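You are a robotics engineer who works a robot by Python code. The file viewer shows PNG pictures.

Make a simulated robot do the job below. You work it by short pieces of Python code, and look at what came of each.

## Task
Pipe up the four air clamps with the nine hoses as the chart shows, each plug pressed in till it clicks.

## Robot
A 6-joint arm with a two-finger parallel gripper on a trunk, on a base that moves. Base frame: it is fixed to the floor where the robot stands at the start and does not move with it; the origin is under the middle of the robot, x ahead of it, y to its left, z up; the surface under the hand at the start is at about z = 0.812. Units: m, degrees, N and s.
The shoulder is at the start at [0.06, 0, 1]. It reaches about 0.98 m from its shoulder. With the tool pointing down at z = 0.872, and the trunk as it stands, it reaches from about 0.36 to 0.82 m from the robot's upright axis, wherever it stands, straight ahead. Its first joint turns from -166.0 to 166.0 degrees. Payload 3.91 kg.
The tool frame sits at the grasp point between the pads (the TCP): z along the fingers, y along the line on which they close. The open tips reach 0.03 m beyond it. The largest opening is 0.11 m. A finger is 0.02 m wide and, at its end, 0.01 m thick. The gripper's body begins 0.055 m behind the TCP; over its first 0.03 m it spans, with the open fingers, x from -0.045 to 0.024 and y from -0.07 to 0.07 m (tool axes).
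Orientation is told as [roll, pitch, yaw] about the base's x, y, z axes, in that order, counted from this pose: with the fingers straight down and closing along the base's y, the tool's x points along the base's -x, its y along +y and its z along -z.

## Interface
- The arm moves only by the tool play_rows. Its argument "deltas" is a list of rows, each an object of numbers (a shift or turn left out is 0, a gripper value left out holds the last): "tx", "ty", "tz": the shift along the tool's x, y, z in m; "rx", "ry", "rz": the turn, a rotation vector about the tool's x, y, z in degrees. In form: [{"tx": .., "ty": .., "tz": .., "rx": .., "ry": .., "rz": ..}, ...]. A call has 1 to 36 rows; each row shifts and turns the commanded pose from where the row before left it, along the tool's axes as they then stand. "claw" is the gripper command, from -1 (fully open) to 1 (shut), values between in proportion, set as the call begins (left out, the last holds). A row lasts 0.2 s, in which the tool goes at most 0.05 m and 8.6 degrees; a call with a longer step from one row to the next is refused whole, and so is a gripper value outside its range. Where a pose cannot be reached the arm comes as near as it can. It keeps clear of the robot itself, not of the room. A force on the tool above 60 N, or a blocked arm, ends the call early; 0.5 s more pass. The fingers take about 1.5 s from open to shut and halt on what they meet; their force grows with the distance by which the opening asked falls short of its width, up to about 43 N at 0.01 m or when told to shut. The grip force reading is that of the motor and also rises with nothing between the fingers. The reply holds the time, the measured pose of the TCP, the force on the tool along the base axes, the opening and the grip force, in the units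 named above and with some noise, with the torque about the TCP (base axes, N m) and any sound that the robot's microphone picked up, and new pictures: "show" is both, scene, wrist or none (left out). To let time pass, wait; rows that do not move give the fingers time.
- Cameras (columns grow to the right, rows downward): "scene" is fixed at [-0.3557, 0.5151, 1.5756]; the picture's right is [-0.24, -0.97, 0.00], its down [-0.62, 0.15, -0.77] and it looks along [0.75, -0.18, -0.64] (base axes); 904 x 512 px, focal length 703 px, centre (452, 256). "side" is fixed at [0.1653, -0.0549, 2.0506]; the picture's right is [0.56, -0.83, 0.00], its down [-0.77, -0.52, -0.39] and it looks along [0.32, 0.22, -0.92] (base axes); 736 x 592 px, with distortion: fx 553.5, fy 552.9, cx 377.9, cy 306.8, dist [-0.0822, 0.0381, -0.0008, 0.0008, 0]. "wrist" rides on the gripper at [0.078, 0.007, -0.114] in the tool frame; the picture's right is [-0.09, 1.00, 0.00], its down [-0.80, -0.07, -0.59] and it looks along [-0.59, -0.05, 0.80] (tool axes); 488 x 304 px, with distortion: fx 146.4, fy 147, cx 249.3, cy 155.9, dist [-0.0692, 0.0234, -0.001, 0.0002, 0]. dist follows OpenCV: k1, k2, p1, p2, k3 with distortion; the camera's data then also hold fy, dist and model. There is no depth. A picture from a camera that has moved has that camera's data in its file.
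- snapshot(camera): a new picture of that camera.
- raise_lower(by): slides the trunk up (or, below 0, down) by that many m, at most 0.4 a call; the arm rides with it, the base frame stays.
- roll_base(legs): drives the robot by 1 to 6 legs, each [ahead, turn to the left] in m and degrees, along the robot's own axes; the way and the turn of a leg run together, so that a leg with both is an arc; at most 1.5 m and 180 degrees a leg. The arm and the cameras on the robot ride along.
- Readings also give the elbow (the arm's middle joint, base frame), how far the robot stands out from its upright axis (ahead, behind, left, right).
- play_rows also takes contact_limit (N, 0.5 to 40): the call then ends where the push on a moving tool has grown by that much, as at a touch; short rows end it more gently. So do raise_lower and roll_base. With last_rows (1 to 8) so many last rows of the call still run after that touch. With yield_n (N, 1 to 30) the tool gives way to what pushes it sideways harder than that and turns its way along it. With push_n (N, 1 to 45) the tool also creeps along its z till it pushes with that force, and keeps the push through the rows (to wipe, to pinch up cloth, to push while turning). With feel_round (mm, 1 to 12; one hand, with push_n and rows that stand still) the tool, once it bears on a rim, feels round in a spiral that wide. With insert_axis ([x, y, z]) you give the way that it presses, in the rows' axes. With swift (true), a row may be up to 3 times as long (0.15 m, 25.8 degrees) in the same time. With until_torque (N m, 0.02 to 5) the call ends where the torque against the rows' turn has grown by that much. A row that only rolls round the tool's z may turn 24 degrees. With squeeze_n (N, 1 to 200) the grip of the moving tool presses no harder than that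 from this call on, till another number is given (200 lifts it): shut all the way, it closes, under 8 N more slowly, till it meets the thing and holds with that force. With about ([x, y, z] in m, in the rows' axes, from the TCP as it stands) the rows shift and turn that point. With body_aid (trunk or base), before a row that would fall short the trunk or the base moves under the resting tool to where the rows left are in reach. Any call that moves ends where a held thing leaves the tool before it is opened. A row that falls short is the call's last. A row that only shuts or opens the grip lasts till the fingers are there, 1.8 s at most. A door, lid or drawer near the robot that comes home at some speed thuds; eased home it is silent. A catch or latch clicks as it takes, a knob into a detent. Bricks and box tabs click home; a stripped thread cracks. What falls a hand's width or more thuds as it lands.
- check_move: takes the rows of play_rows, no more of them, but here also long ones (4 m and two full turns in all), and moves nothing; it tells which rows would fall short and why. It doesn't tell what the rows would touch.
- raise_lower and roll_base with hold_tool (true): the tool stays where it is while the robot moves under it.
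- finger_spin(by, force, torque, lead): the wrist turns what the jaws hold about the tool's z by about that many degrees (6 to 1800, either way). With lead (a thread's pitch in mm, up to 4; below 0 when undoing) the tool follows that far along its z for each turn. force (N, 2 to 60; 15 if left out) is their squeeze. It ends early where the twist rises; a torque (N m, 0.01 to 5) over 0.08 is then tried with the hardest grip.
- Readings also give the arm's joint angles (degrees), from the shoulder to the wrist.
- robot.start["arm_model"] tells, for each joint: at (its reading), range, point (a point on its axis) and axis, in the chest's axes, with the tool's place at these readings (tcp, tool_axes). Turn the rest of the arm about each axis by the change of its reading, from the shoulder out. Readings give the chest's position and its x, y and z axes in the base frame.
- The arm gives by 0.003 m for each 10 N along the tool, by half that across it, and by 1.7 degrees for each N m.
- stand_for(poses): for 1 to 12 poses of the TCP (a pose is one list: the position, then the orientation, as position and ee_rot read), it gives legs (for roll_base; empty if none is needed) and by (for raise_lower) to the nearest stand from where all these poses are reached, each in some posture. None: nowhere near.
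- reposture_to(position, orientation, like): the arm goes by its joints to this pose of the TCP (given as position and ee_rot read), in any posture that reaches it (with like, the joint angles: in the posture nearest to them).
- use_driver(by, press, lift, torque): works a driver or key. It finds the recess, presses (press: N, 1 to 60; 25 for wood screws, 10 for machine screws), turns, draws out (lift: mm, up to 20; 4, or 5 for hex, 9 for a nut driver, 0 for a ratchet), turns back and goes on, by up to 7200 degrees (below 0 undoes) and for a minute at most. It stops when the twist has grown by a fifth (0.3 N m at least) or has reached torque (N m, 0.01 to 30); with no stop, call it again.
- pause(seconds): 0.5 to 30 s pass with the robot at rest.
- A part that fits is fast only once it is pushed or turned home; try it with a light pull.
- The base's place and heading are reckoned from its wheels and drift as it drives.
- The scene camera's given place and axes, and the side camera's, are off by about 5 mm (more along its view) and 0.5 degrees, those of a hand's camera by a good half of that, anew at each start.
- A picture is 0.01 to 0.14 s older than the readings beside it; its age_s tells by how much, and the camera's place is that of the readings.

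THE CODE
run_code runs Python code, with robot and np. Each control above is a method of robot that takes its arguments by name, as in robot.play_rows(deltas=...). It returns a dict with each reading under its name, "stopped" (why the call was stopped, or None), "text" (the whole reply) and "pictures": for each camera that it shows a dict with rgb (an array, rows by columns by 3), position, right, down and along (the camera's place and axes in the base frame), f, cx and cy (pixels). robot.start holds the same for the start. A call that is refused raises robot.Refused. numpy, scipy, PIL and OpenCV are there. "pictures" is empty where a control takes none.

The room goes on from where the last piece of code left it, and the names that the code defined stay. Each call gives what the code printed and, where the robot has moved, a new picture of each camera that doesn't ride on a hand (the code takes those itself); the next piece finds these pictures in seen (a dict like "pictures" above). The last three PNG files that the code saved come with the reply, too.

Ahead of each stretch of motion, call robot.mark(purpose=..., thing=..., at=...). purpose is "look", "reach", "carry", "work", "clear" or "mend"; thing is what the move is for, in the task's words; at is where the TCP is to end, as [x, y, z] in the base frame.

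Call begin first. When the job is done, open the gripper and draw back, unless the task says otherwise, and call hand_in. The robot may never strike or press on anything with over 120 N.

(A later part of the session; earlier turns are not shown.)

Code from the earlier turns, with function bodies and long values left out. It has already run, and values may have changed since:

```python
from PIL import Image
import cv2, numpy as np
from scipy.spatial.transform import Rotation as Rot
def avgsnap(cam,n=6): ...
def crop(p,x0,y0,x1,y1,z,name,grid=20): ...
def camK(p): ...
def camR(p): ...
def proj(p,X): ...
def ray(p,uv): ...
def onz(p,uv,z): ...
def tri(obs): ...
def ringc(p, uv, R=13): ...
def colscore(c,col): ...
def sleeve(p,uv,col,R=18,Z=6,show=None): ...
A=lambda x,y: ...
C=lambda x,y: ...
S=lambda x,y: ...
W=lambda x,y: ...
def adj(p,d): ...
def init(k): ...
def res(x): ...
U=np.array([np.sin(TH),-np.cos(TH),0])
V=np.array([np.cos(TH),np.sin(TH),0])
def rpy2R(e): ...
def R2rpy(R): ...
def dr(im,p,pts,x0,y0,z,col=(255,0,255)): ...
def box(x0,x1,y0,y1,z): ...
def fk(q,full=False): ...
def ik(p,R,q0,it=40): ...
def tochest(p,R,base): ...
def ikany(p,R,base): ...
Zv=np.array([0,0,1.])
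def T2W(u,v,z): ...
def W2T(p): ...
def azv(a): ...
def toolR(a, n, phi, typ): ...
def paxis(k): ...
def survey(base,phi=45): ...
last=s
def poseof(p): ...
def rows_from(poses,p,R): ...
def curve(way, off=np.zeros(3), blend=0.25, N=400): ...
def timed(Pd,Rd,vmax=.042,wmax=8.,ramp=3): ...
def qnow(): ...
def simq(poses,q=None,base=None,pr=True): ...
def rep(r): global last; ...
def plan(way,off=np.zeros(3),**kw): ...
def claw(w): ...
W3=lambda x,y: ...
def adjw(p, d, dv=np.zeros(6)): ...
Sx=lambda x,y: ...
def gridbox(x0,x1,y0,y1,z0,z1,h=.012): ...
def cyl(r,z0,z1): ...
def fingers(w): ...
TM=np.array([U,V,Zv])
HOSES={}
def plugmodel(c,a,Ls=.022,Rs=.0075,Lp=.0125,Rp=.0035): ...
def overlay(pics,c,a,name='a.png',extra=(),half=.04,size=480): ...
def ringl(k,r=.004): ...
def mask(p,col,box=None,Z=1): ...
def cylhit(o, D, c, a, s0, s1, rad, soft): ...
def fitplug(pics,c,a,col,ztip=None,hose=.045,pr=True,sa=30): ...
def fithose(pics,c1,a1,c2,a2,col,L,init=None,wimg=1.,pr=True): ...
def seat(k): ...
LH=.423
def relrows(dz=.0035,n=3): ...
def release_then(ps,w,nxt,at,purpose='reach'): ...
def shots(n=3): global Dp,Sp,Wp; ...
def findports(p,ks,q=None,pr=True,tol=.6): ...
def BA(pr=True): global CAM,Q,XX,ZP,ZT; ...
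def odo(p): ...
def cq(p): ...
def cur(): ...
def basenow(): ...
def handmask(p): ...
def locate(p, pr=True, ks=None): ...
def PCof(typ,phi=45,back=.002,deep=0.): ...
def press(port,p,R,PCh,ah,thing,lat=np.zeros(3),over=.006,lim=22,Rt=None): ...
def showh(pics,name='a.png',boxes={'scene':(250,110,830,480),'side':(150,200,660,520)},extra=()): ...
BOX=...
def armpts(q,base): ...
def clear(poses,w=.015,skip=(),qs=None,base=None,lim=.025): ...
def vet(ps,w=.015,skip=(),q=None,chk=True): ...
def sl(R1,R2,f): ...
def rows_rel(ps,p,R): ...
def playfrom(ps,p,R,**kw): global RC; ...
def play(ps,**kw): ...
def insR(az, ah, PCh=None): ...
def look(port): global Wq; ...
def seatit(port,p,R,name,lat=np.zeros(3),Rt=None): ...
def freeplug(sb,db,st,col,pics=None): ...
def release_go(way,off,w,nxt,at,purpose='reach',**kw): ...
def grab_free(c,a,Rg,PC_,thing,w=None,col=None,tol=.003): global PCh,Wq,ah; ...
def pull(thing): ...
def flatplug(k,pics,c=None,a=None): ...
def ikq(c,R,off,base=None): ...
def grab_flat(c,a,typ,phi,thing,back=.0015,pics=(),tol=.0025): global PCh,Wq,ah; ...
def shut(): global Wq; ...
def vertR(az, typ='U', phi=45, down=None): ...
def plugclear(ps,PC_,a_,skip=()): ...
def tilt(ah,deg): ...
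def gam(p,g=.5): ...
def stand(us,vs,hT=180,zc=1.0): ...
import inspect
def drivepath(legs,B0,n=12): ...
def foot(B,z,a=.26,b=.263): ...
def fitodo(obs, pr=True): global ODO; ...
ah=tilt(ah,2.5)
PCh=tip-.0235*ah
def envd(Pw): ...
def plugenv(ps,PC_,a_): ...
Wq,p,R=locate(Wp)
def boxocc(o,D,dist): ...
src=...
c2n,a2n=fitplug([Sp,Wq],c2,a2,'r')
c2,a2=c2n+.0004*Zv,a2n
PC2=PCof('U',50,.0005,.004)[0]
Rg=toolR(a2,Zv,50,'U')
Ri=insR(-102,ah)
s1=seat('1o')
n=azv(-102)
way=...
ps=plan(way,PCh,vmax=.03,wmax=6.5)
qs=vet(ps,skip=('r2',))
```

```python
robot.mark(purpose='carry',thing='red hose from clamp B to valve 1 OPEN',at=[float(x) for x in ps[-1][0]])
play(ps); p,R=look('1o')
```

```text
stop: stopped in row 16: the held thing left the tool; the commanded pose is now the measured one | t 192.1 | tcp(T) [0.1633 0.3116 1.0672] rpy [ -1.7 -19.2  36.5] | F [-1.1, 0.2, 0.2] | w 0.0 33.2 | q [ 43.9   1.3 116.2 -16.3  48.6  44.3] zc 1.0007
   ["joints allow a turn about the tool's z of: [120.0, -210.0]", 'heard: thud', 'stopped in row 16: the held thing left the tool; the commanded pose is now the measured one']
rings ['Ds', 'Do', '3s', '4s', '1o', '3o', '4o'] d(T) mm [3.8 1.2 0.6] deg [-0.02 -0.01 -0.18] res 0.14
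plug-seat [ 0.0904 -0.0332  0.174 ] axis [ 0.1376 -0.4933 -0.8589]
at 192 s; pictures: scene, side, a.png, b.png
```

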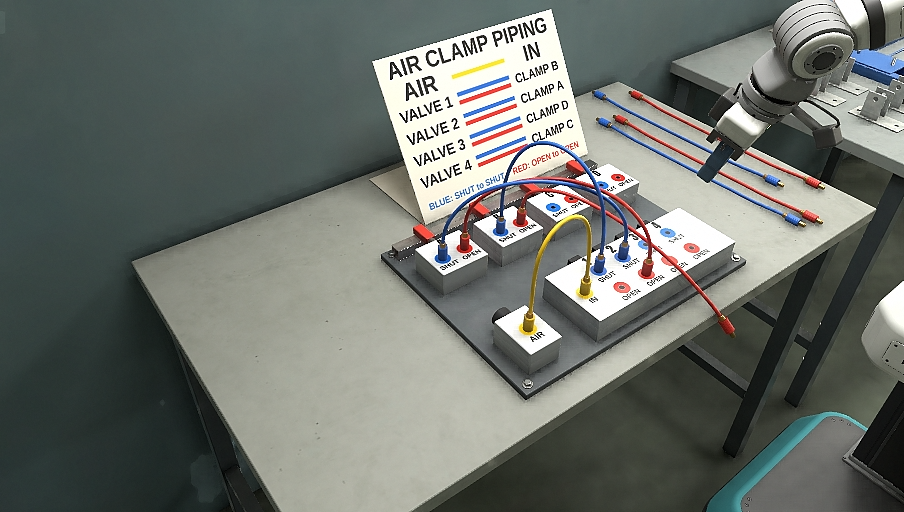

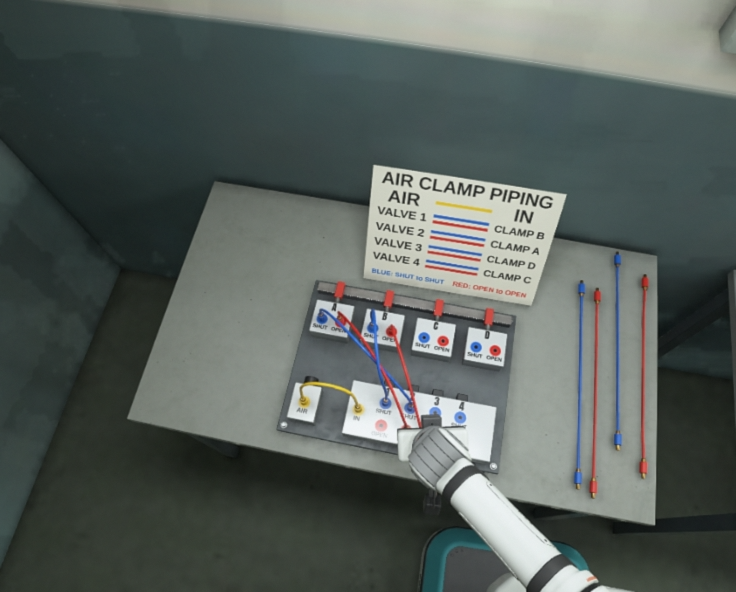

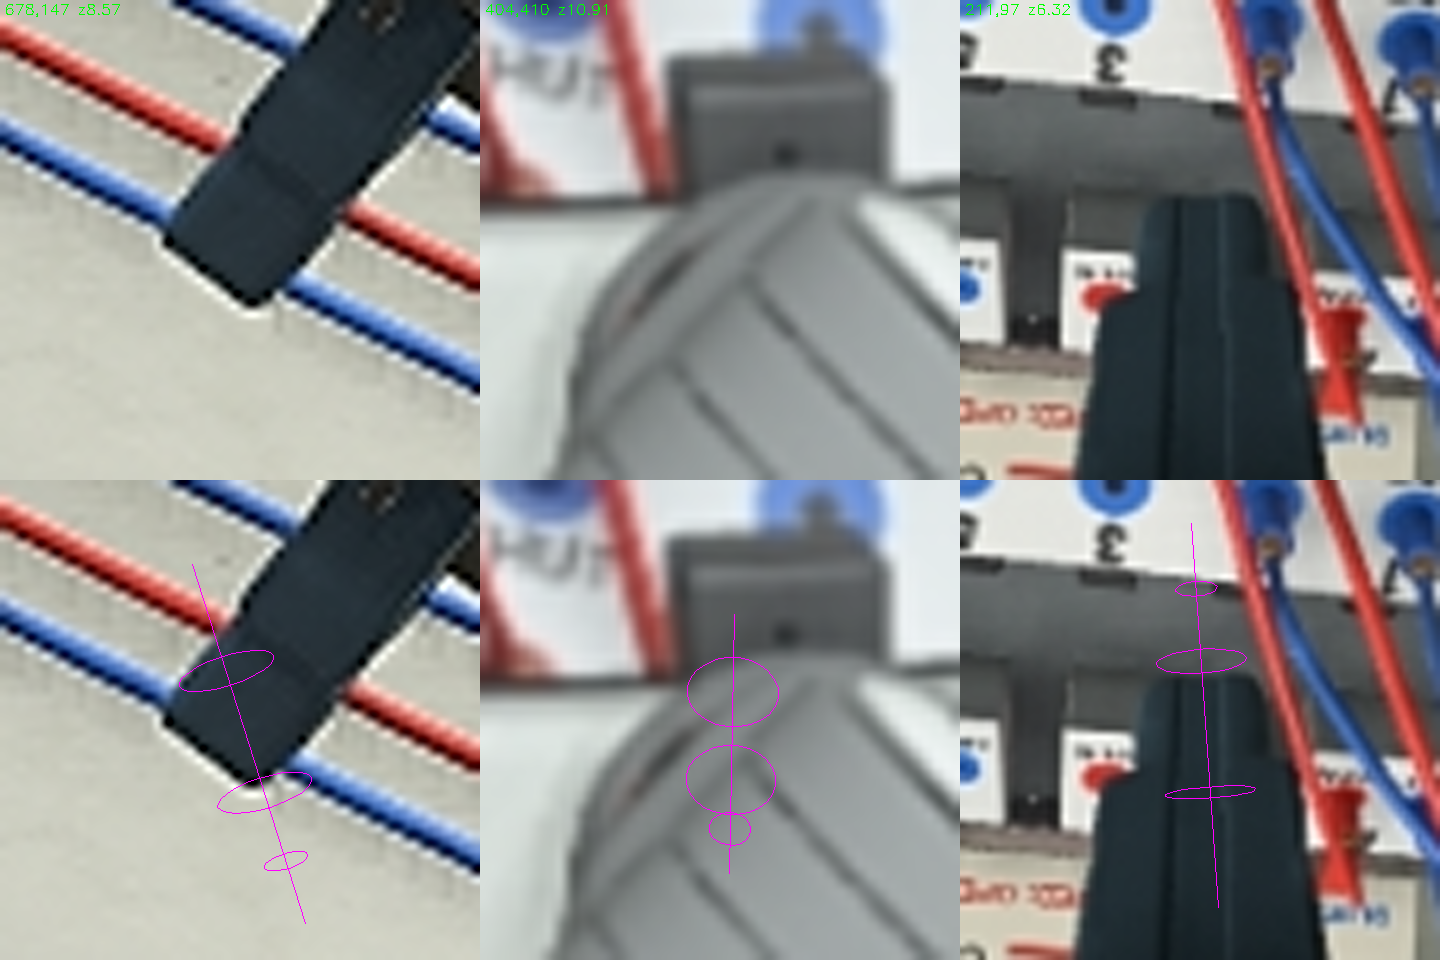

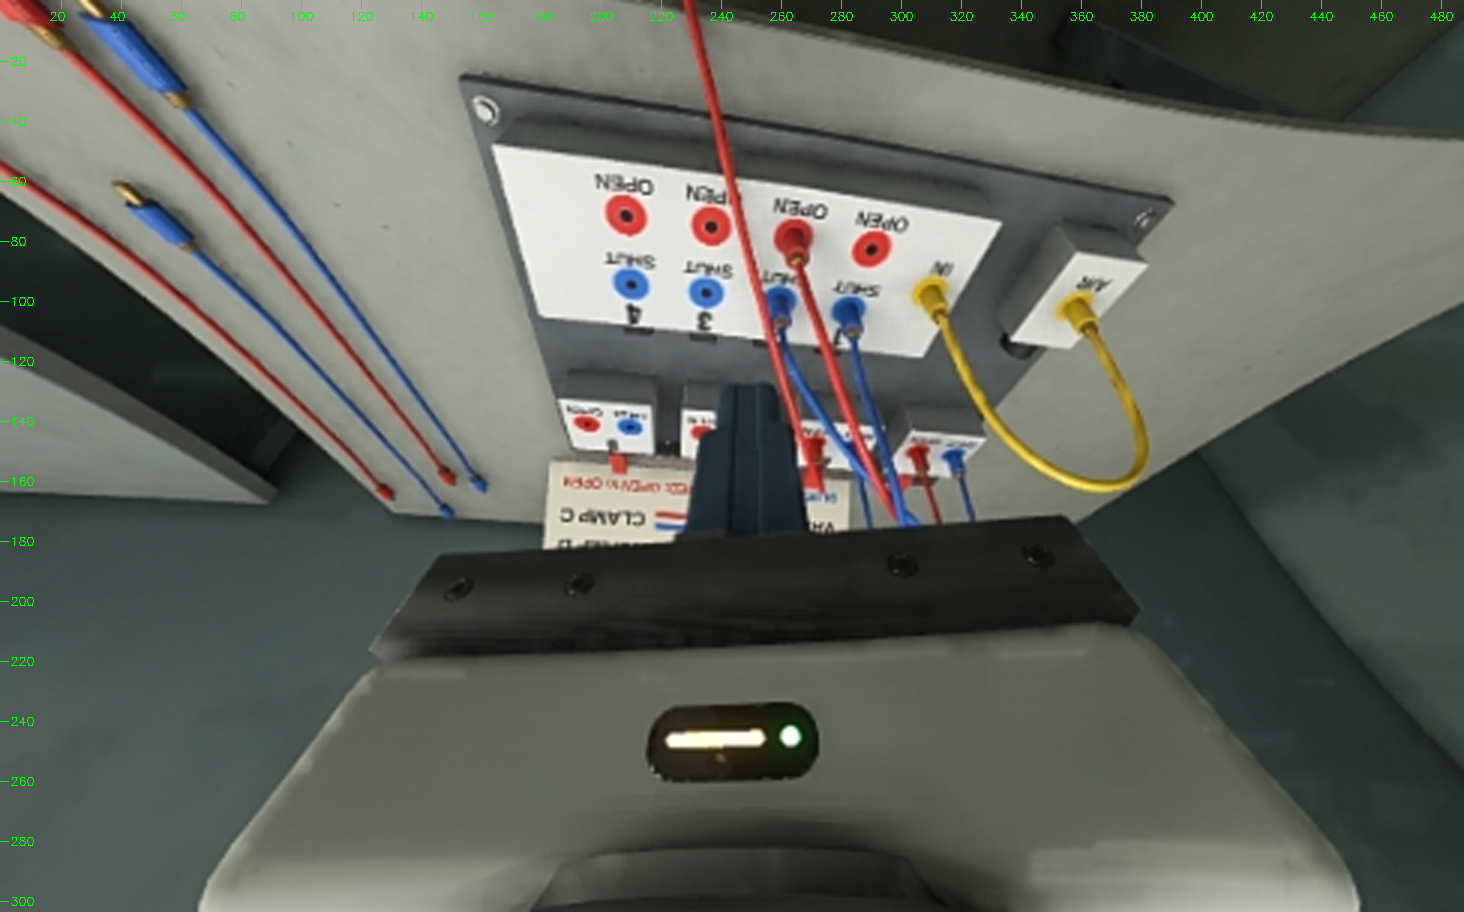

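```python
crop(Sp,640,240,760,350,11,'a.png'); crop(Wp,200,0,300,120,10,'b.png'); crop(Dp,370,300,480,560,5,'c.png')
```

```text
at 192 s; pictures: a.png, b.png, c.png
```

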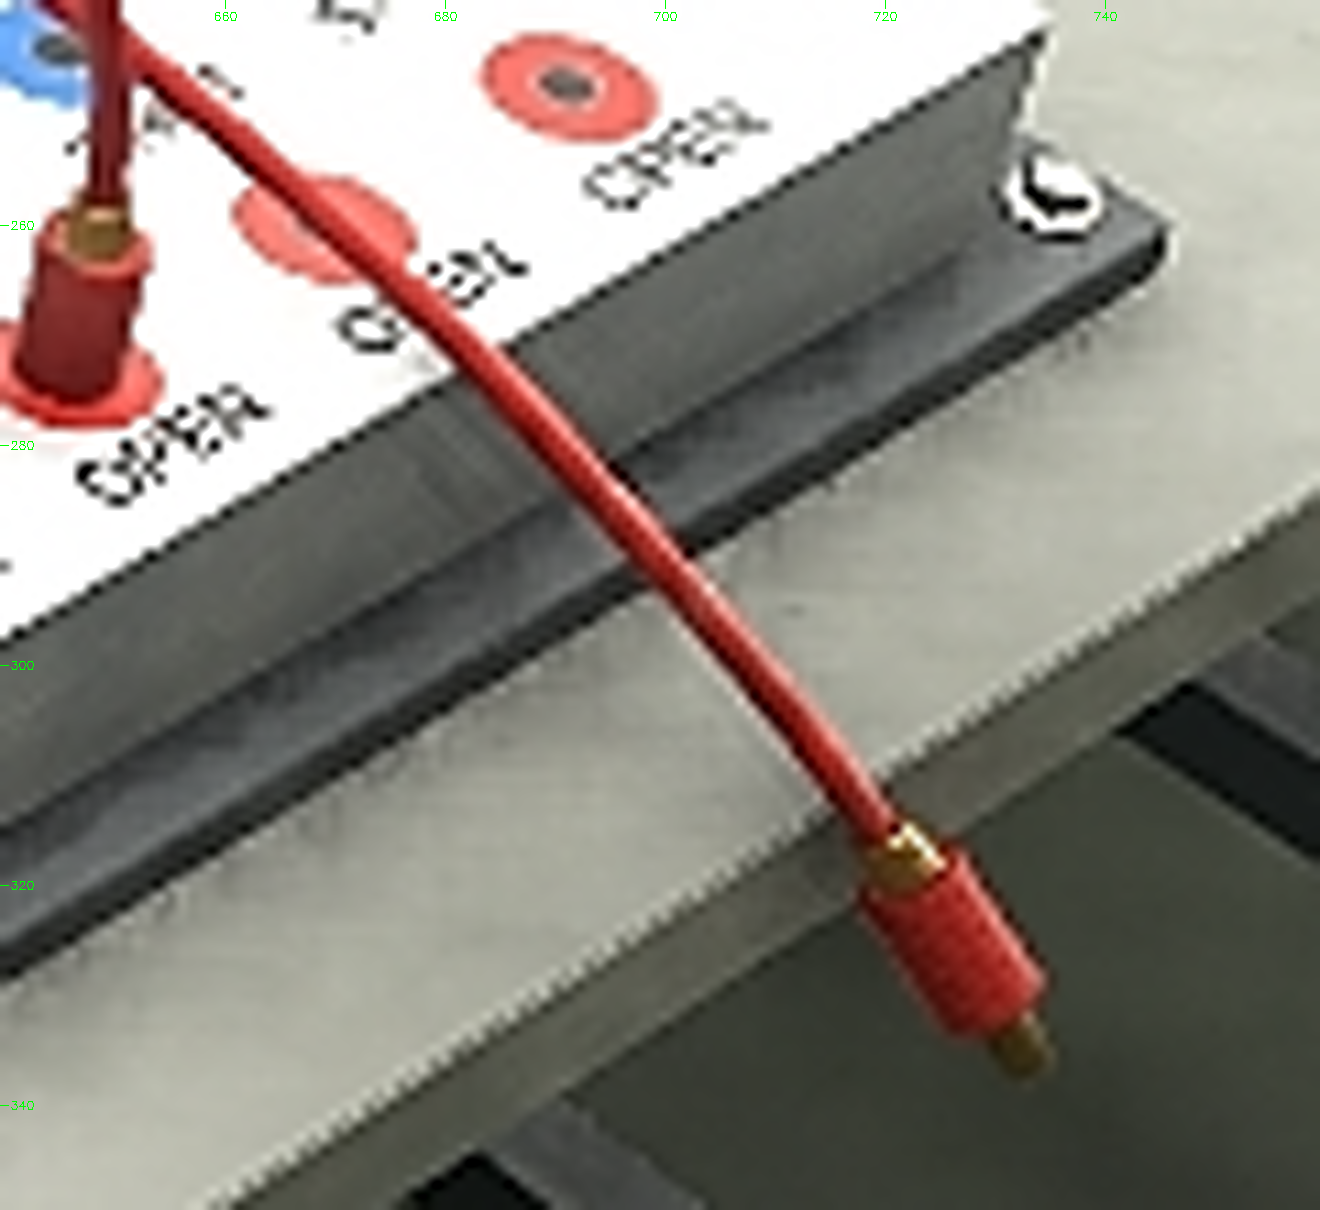

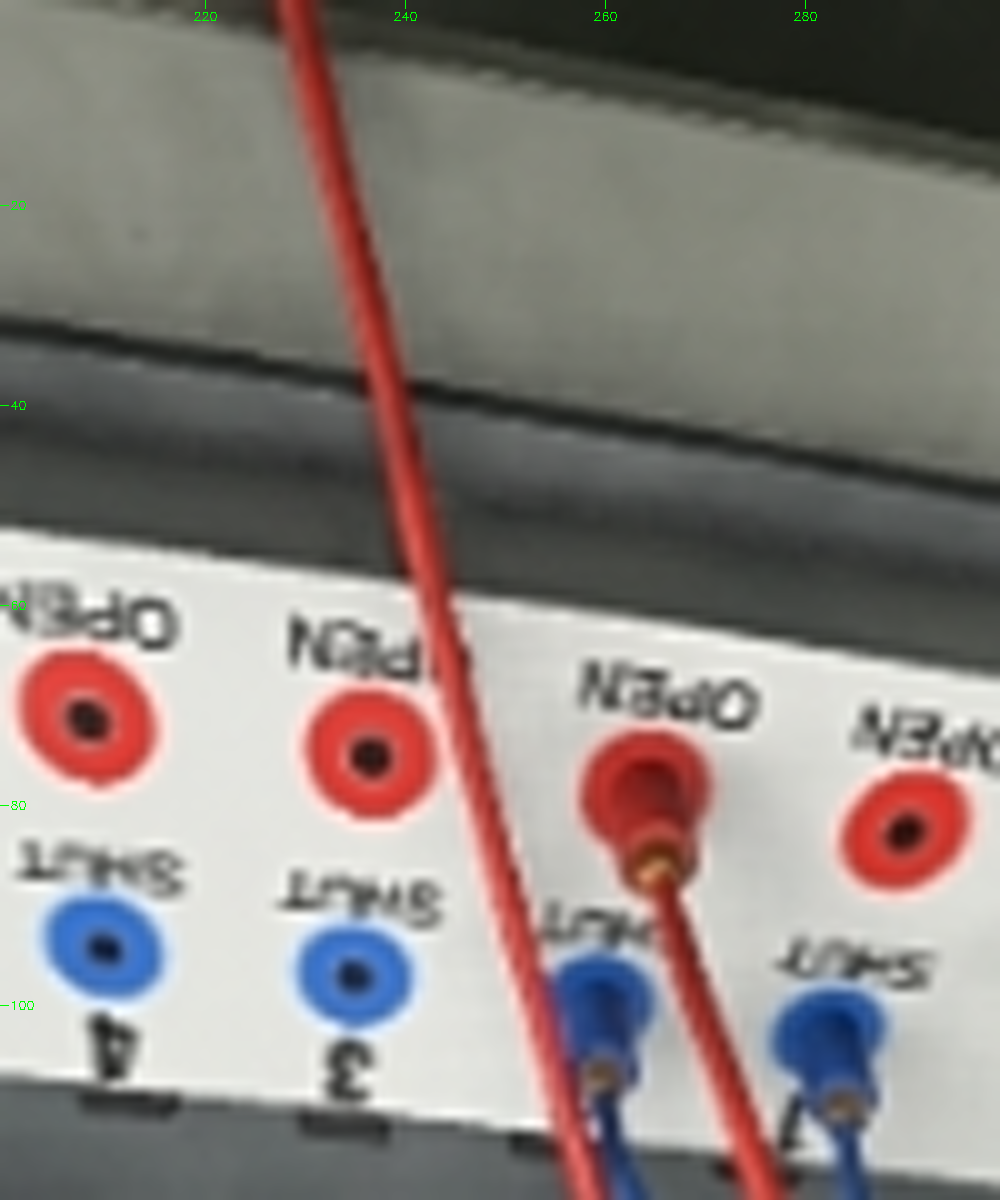

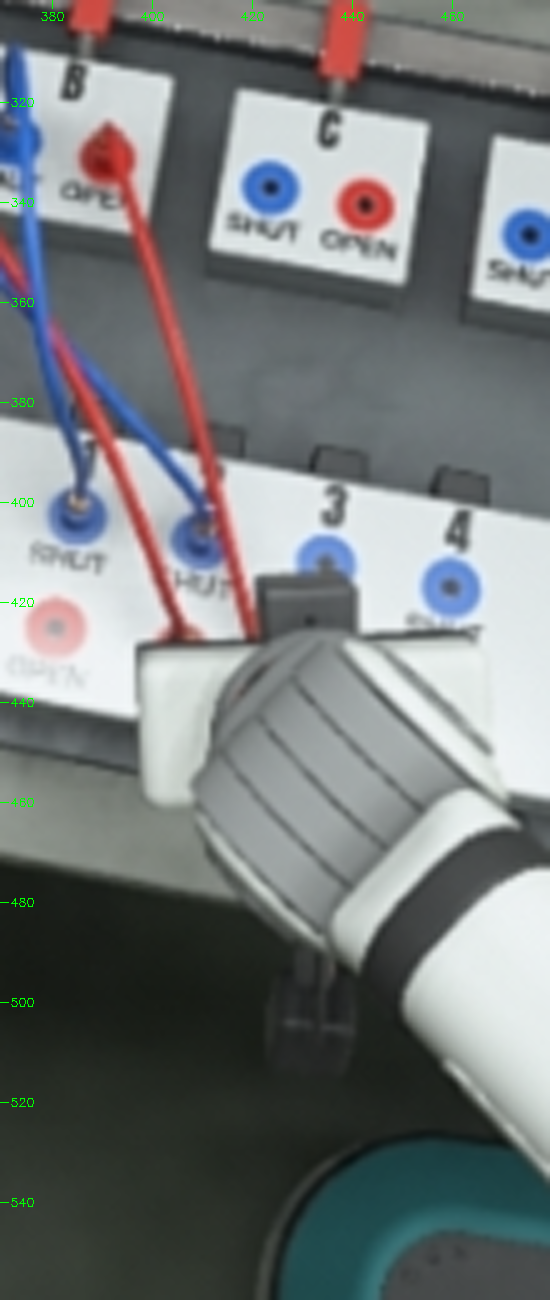

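```python
sc=np.array([(655,246.5),(670,261),(685,274.5),(700,291),(712,306),(719.5,315.5)]); wr=np.array([(229,0),(233.5,20),(238,40),(242.6,60),(248,80),(253.5,100)])
def densify(a,n=200): t=np.linspace(0,1,len(a)); return np.c_[np.interp(np.linspace(0,1,n),t,a[:,0]),np.interp(np.linspace(0,1,n),t,a[:,1])]
P=[]
for w_ in wr[:5]:
    cand=[tri([(cq(Sp),s_),(Wq,w_)]) for s_ in densify(sc)]; i=np.argmin([np.abs(np.concatenate(e)).sum() for _,e in cand]); P.append(cand[i][0]); print(W2T(cand[i][0]),i)
P=np.array(P); d=(P[0]-seat('Bo'))*[1,1,0]; d/=np.linalg.norm(d); print(np.degrees(np.arctan2(d@V,d@U)))
d2=(P[0]-P[3])*[1,1,0]; d2/=np.linalg.norm(d2); print(np.degrees(np.arctan2(d2@V,d2@U)))
nn=np.cross(Zv,d2)
def onplane(q,uv,X0,nn): o_=q['position']; v=ray(q,uv)[0]; return o_+v*((X0-o_)@nn)/(v@nn)
b_=onplane(cq(Sp),(722.5,319.5),P[0],nn); t_=onplane(cq(Sp),(733,336),P[0],nn); print(W2T(b_),W2T(t_),np.linalg.norm(b_-t_))
a2=(t_-b_)/np.linalg.norm(t_-b_); c2=b_+.011*a2; print(np.degrees(np.arcsin(-a2[2])))
HOSES['r2']=fithose([Sp,Dp],seat('Bo'),-Zv,c2,a2,'r',LH); overlay([Sp],c2,a2)
for typ in'UT':
    PC2=PCof(typ,50,.0005,.007)[0]; Rg=toolR(a2,Zv,50,typ); print(typ,PC2,ikq(c2,Rg,PC2),end=' '); clear([(c2-Rg@PC2,Rg)],.035,skip=('r2',))
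```

```text
[0.209  0.2578 0.7993] 192
[0.199  0.2777 0.8199] 143
[0.1886 0.2992 0.8405] 106
[0.1774 0.3228 0.8597] 69
[0.1641 0.3483 0.8787] 27
-64.17281428661765
-64.13229664237296
[0.2129 0.2498 0.7908] [0.2229 0.229  0.7646] 0.0349510127452963
48.65162313806869
apex [0.0867 0.4988 0.9455] len 0.424
U [0.0041 0.     0.0243] (array([ 46.,  23., 140., -19.,   9.,  39.]), 7) clear {'body': (0.039, 'valve', 0), 'fing': (-0.0056, 'table', 0)} hoses {}
T [-0.0041 -0.      0.0243] (array([  46.,   23.,  140.,  -19.,    9., -141.]), 7) clear {'body': (0.039, 'valve', 0), 'fing': (-0.0056, 'table', 0)} hoses {}
at 192 s; pictures: a.png
```

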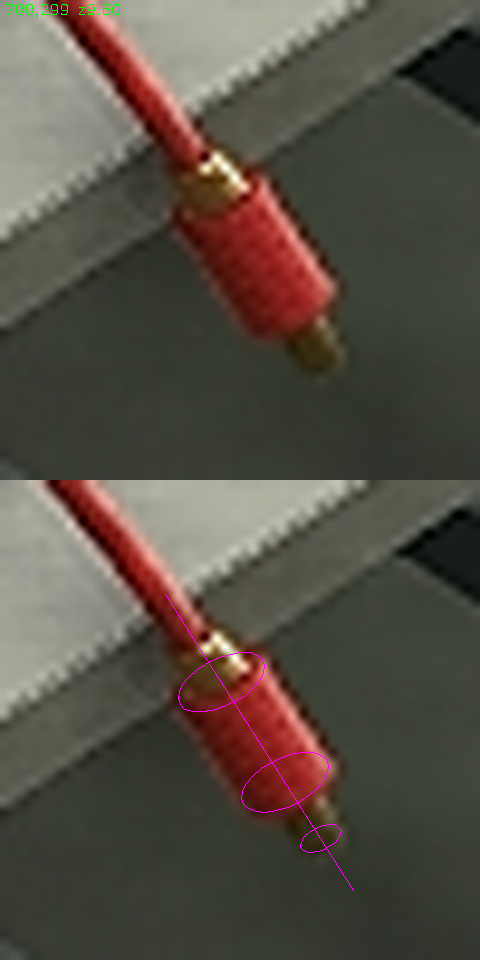

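```python
def rollR(a,roll,phi,typ):
    n=Zv-a*a[2]; n/=np.linalg.norm(n); return toolR(a,Rot.from_rotvec(a*np.radians(roll)).apply(n),phi,typ)
for roll in(0,15,25,35):
  for phi in(45,50,55):
    PC2=PCof('U',phi,.0005,.007)[0]; Rg=rollR(a2,roll,phi,'U'); print(roll,phi,np.round(W2T(-Rg[:,2]),2),ikq(c2,Rg,PC2),end=' '); clear([(c2-Rg@PC2,Rg)],.027,skip=('r2',))
```

```text
0 45 [ 0.03 -0.06  1.  ] (array([ 48.,  24., 137.,  -4.,  15.,  23.]), 10) clear {'body': (0.0321, 'valve', 0), 'fing': (-0.0039, 'table', 0)} hoses {}
0 50 [ 0.07 -0.14  0.99] (array([ 46.,  23., 140., -19.,   9.,  39.]), 7) clear {'body': (0.039, 'valve', 0), 'fing': (-0.0038, 'table', 0)} hoses {}
0 55 [ 0.1  -0.21  0.97] (array([ 45.,  23., 143., -76.,   5.,  96.]), 4) clear {'fing': (-0.0037, 'table', 0)} hoses {}
15 45 [-0.14 -0.12  0.98] (array([ 42.,  26., 134., -27.,  24.,  60.]), 13) clear {'body': (0.0393, 'valve', 0), 'fing': (-0.0007, 'table', 0)} hoses {}
15 50 [-0.12 -0.2   0.97] (array([ 40.,  25., 137., -41.,  21.,  76.]), 10) clear {'fing': (-0.0006, 'table', 0)} hoses {}
15 55 [-0.1  -0.29  0.95] (array([ 38.,  25., 139., -59.,  20.,  95.]), 8) clear {'fing': (-0.0004, 'table', 0)} hoses {}
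25 45 [-0.26 -0.14  0.95] (array([ 39.,  28., 131., -31.,  32.,  74.]), 16) clear {'fing': (0.002, 'table', 0)} hoses {}
25 50 [-0.25 -0.23  0.94] (array([ 37.,  28., 133., -41.,  30.,  85.]), 14) clear {'fing': (0.0022, 'table', 0)} hoses {}
25 55 [-0.23 -0.31  0.92] (array([ 34.,  28., 136., -53.,  29.,  98.]), 11) clear {'fing': (0.0024, 'table', 0)} hoses {}
35 45 [-0.38 -0.15  0.91] (array([ 36.,  31., 127., -31.,  40.,  83.]), 20) clear {'body': (0.0369, 'table', 0), 'fing': (0.0038, 'table', 0)} hoses {}
35 50 [-0.38 -0.23  0.9 ] (array([ 34.,  31., 129., -39.,  39.,  92.]), 18) clear {'body': (0.0384, 'table', 0), 'fing': (0.004, 'table', 0)} hoses {}
35 55 [-0.37 -0.32  0.87] (array([ 32.,  31., 131., -47.,  39., 101.]), 16) clear {'fing': (0.0042, 'table', 0)} hoses {}
at 192 s; pictures: none, as the robot has not moved
```

```python
PC2=PCof('U',50,0.,.0065)[0]; Rg=rollR(a2,38,50,'U'); p,R=cur()
way=[(T2W(.17,.228,.92),sl(R,Rg,.75)),(c2-.04*Rg[:,2],Rg)]
ps=plan(way,PC2,vmax=.035); qs=vet(ps,.028)
```

```text
n 10 q end [ 31.  28. 126. -33.  47.  90.] min [ 30.   2. 117. -33.  47.  47.] max [ 43.  28. 126. -18.  53.  90.] step [3. 4. 2. 3. 2. 8.] margin 21 err 0.0
clear {'fing': (0.0139, 'table', 9)} hoses {('r2', 'fing'): (0.02, 9)}
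every row is in reach
at 192 s; pictures: scene, side
```

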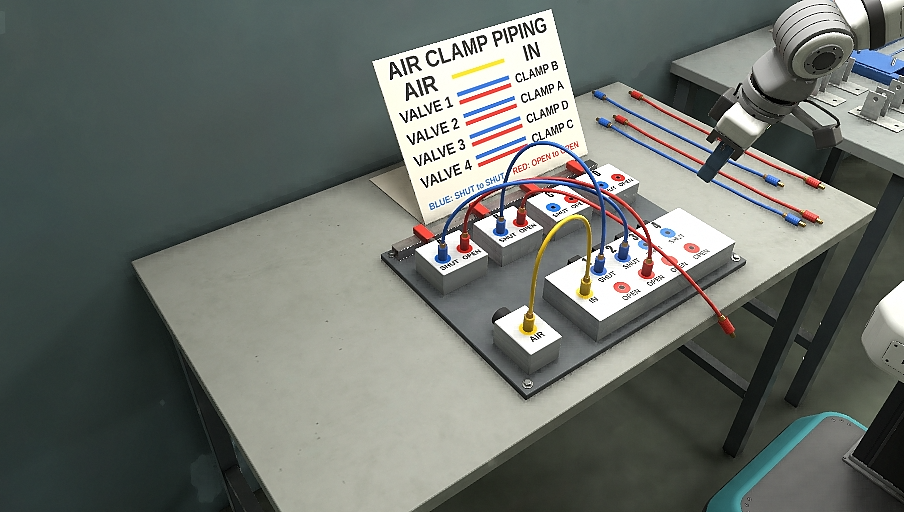

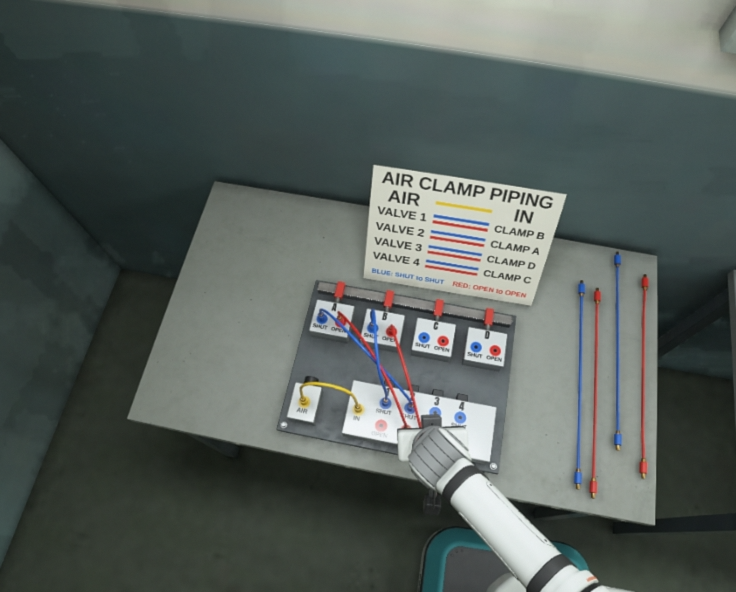

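```python
Sf=Sp; RC=cur()[1]
robot.mark(purpose='mend',thing='red plug that slipped out, hanging off the bench edge',at=[float(x) for x in c2-Rg@PC2])
play(ps,claw=claw(.027)); shots(); Wq,p,R=locate(Wp)
BOX0=dict(BOX); c2n,a2n=fitplug([Sf,Wq],c2,a2,'r'); overlay([Sf,Sp,Wq],c2n,a2n); crop(Wp,0,0,488,304,3,'b.png')
Rg=rollR(a2n,38,50,'U'); clear([(c2n-Rg@PC2,Rg)],.027,skip=('r2',))
```

```text
stop: None | t 194.5 | tcp(T) [0.191  0.2288 0.8434] rpy [-25.  -13.8  24.4] | F [-0.8, 0.5, -1.2] | w 0.0269 0.1 | q [ 31.   27.2 126.6 -32.7  47.4  89.7] zc 0.9999
   ["joints allow a turn about the tool's z of: [80.0, -260.0]"]
no rings
plug [0.2163 0.2426 0.7825] az -68.6 down 43.8 lowest 0.7647 cost 15.3
clear {'body': (0.03, 'table', 0), 'fing': (0.0032, 'table', 0)} hoses {}
at 194 s; pictures: scene, side, a.png, b.png
```

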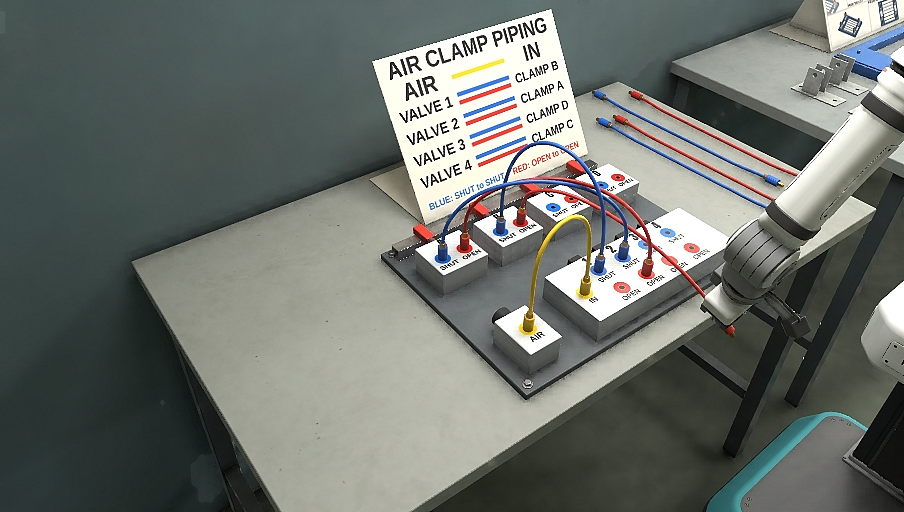

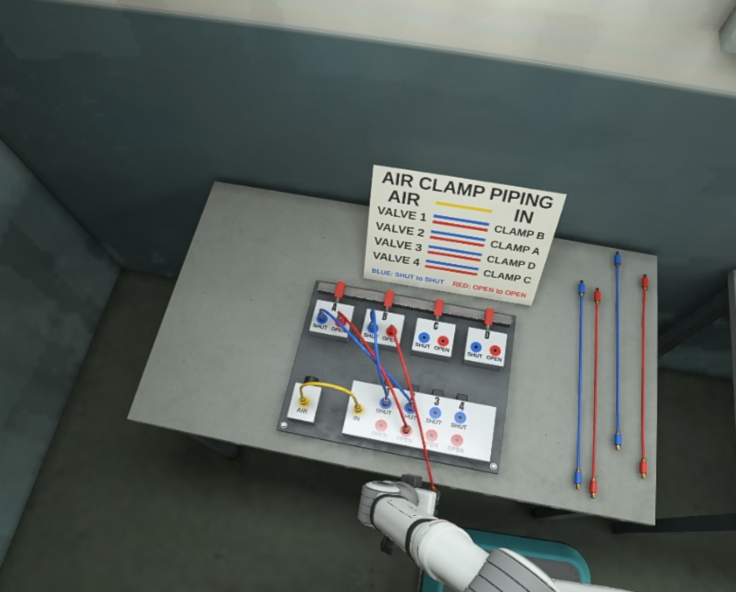

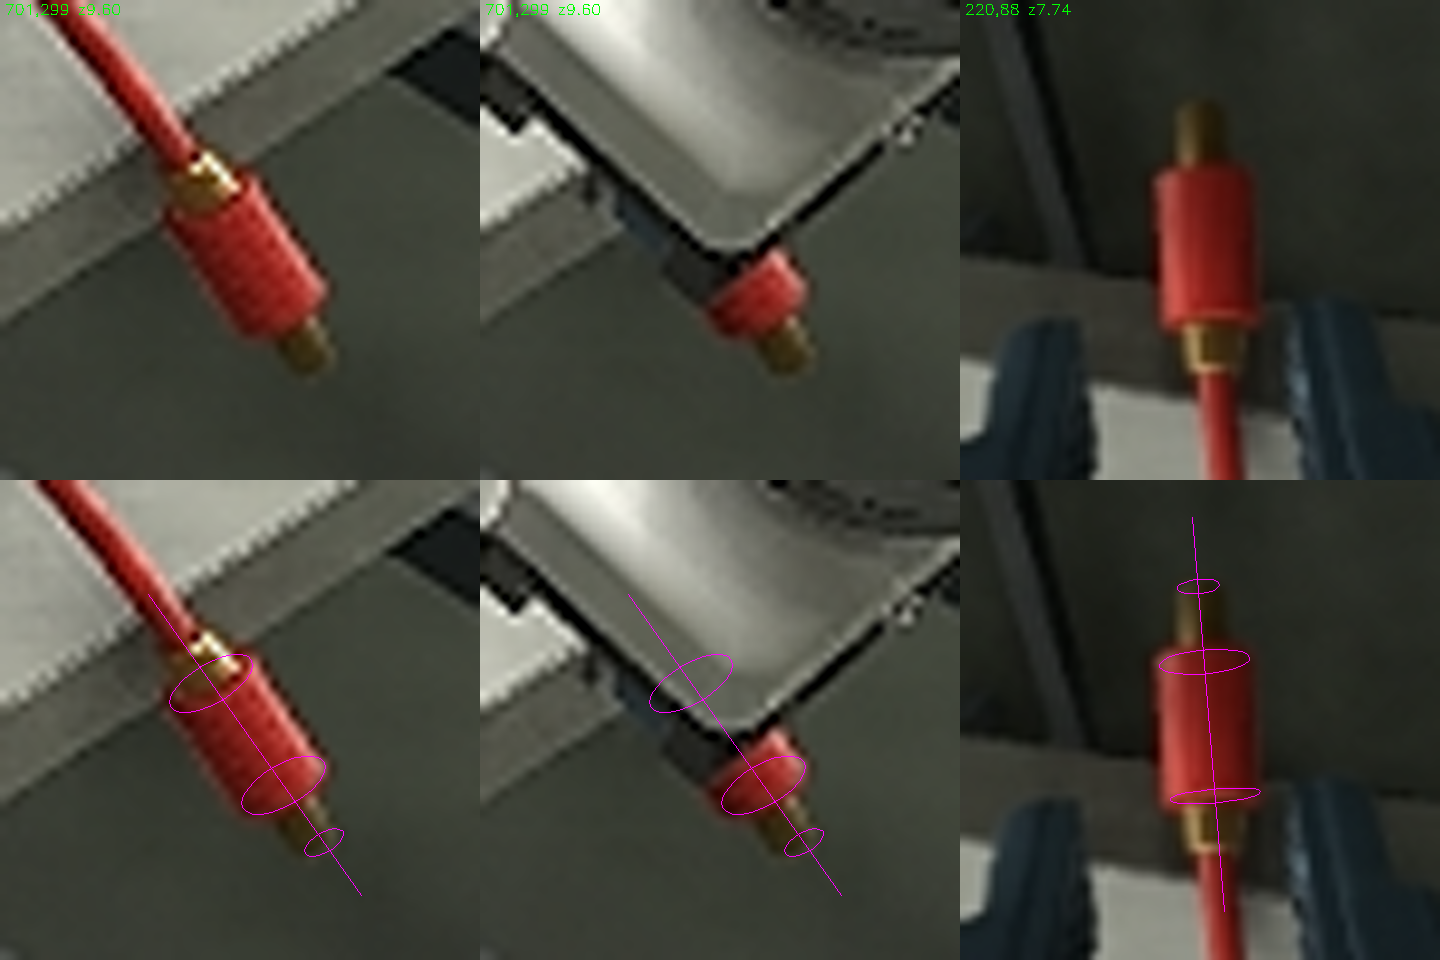

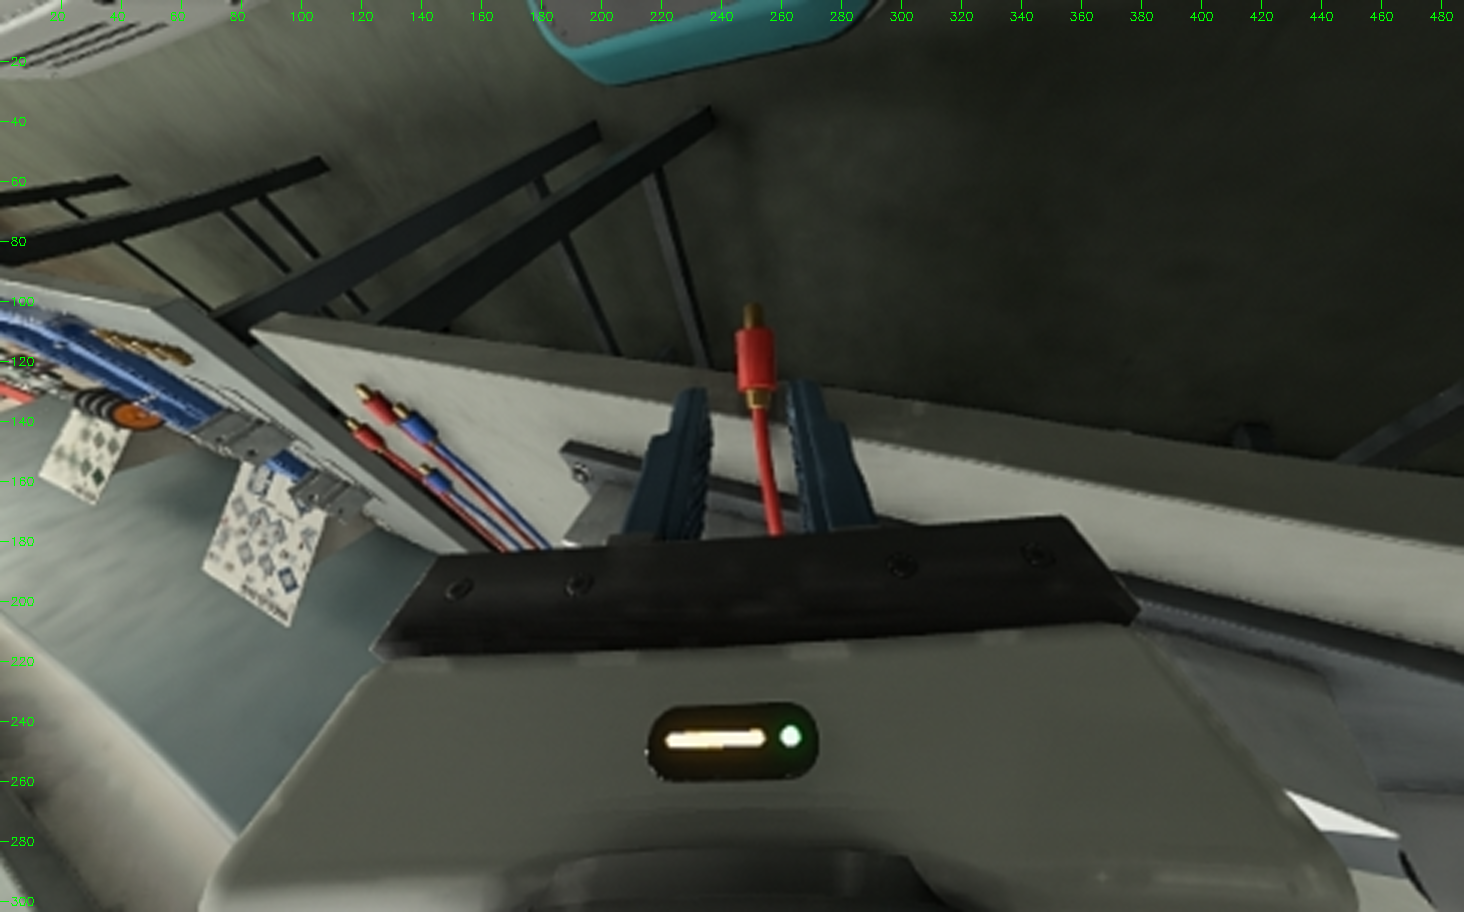

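```python
c2n,a2n=fitplug([Sf,Wq],c2,a2,'r',hose=.016,sa=4); overlay([Sf,Sp,Wq],c2n,a2n)
for roll,phi in((38,50),(42,52),(45,55)):
    PC2=PCof('U',phi,0.,.0065)[0]; Rg=rollR(a2n,roll,phi,'U'); print(ikq(c2n,Rg,PC2),end=' '); clear([(c2n-Rg@PC2,Rg)],.027,skip=('r2',))
im=cv2.resize(Wp['rgb'][80:190,150:350],(1400,770),interpolation=cv2.INTER_CUBIC); dr(im,Wq,np.linspace(T2W(.1,.263,.8008),T2W(.4,.263,.8008),30),150,80,7,(0,255,0)); Image.fromarray(im).save('b.png')
```

```text
plug [0.2171 0.2429 0.7811] az -66.6 down 47.2 lowest 0.7626 cost 9.6
(array([ 34.,  32., 127., -35.,  43.,  92.]), 20) clear {'body': (0.0326, 'table', 0), 'fing': (0.0029, 'table', 0)} hoses {}
(array([ 32.,  34., 126., -37.,  46.,  97.]), 21) clear {'body': (0.0288, 'table', 0), 'fing': (0.0018, 'table', 0)} hoses {}
(array([ 31.,  35., 125., -39.,  49., 103.]), 22) clear {'body': (0.0262, 'table', 0), 'fing': (0.0011, 'table', 0)} hoses {}
at 194 s; pictures: a.png, b.png
```

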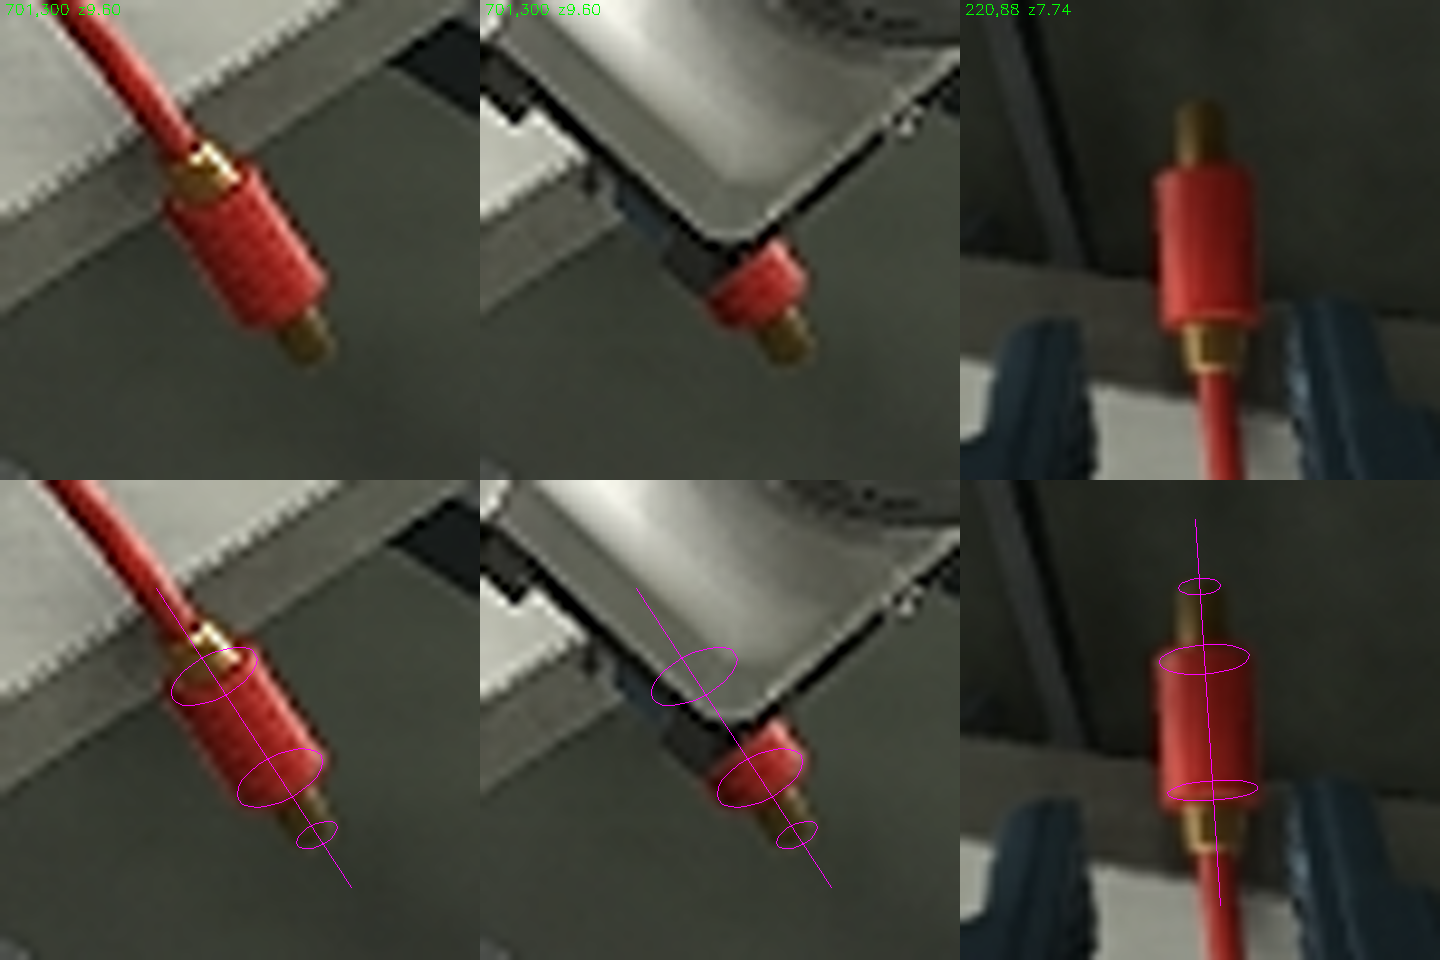

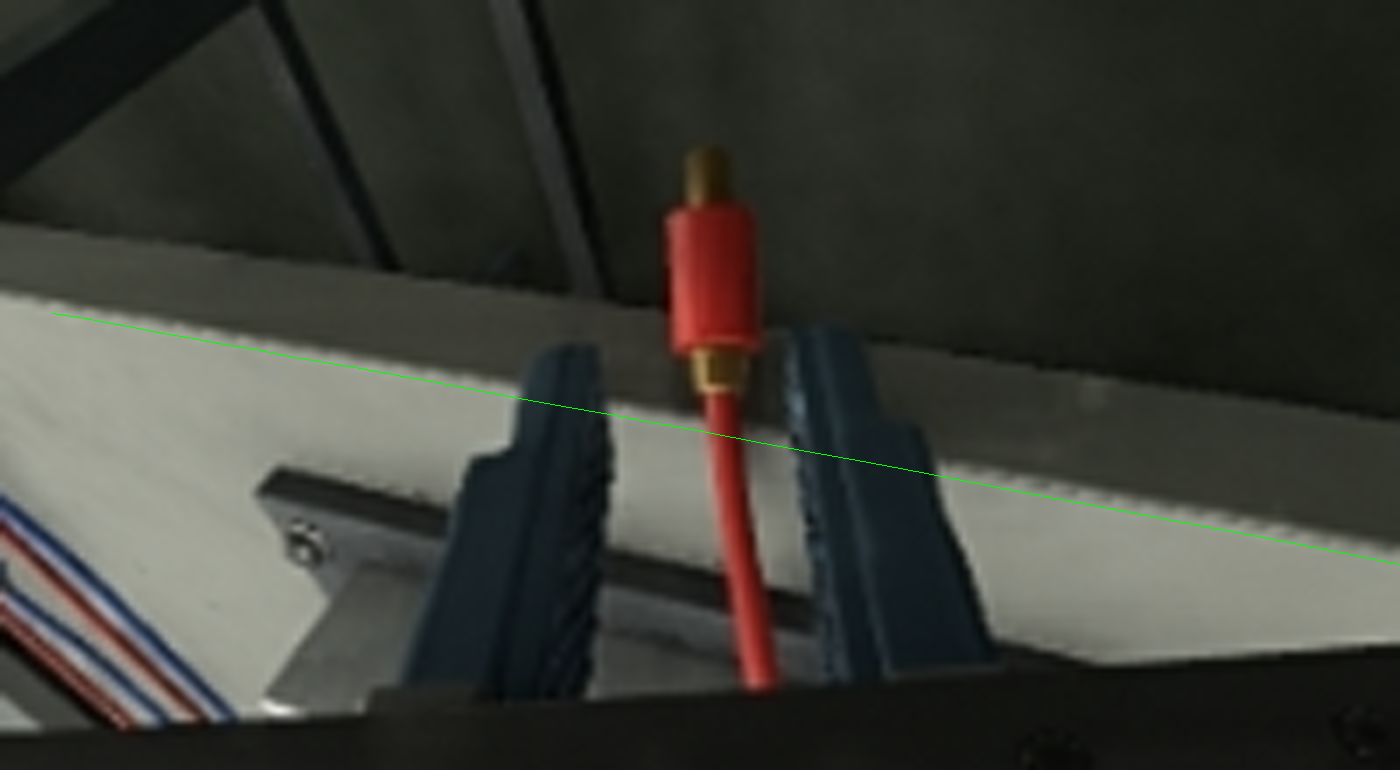

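```python
def grab2(c,a,Rg,PC_,thing,w=None,purpose='reach',lim=None,tol=.0025,pics=(),skip=()):
    global PCh,ah,Wq
    Wq,p,R=locate(Wp,False)
    ps=timed(*curve([(p+R@PC_,R),(c,Rg)],PC_),vmax=.012,ramp=2); clear(ps,w or last['grip_width'],skip)
    robot.mark(purpose=purpose,thing=thing,at=[float(x_) for x_ in ps[-1][0]])
    kw={}
    if w: kw['claw']=claw(w)
    if lim: kw['contact_limit']=lim
    r=playfrom(ps,p,R,**kw)
    shots(3); Wq,p,R=locate(Wp); ct=R.T@(c-p); at=R.T@a; nt=np.cross([0,1,0],at); nt*=-np.sign(nt[2]); e=ct-PC_
    print('plug off: along',round(e@at*1e3,1),'out',round(e@nt*1e3,1),'side',round(e[1]*1e3,1)); overlay([Sp,Dp,Wq],c,a,'a.png')
    PCh=ct*[1,0,1]; ah=at*[1,0,1]; ah/=np.linalg.norm(ah)
    if abs(e@at)<tol and abs(e@nt)<tol and abs(e[1])<.004 and not r['stopped']:
        rep(robot.play_rows(deltas=[{}],claw=1)); shots(3); Wq,p,R=locate(Wp); overlay([Sp,Dp,Wq],p+R@PCh,R@ah,'b.png'); return True
c2,a2=c2n,a2n
PC2=PCof('U',50,0.,.0062)[0]; Rg=rollR(a2,34,50,'U')
print(grab2(c2,a2,Rg,PC2,'red plug that slipped out',w=.0235,purpose='mend',lim=3,skip=('r2',))); print(PCh,ah)
```

```text
clear {'body': (0.0368, 'table', 5), 'fing': (0.0044, 'table', 5)} hoses {}
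stop: None | t 196.7 | tcp(T) [0.2077 0.2436 0.8035] rpy [-22.6 -11.6  24.5] | F [0.0, 0.2, 0.4] | w 0.0238 0.0 | q [ 35.2  31.3 128.3 -35.7  39.4  89.4] zc 0.9998
   ["joints allow a turn about the tool's z of: [80.0, -260.0]"]
no rings
plug off: along 0.1 out 2.2 side -0.2
stop: None | t 197.5 | tcp(T) [0.2082 0.2431 0.803 ] rpy [-22.8 -11.5  25. ] | F [0.2, -0.4, -0.6] | w 0.0144 43.2 | q [ 35.1  31.2 128.5 -36.1  39.3  89.3] zc 0.9999
   ['mean force: [-0.28, -0.37, 0.26]', "joints allow a turn about the tool's z of: [80.0, -260.0]"]
no rings
True
[ 0.0055 -0.      0.0236] [ 0.7653 -0.      0.6437]
at 198 s; pictures: scene, side, a.png, b.png
```

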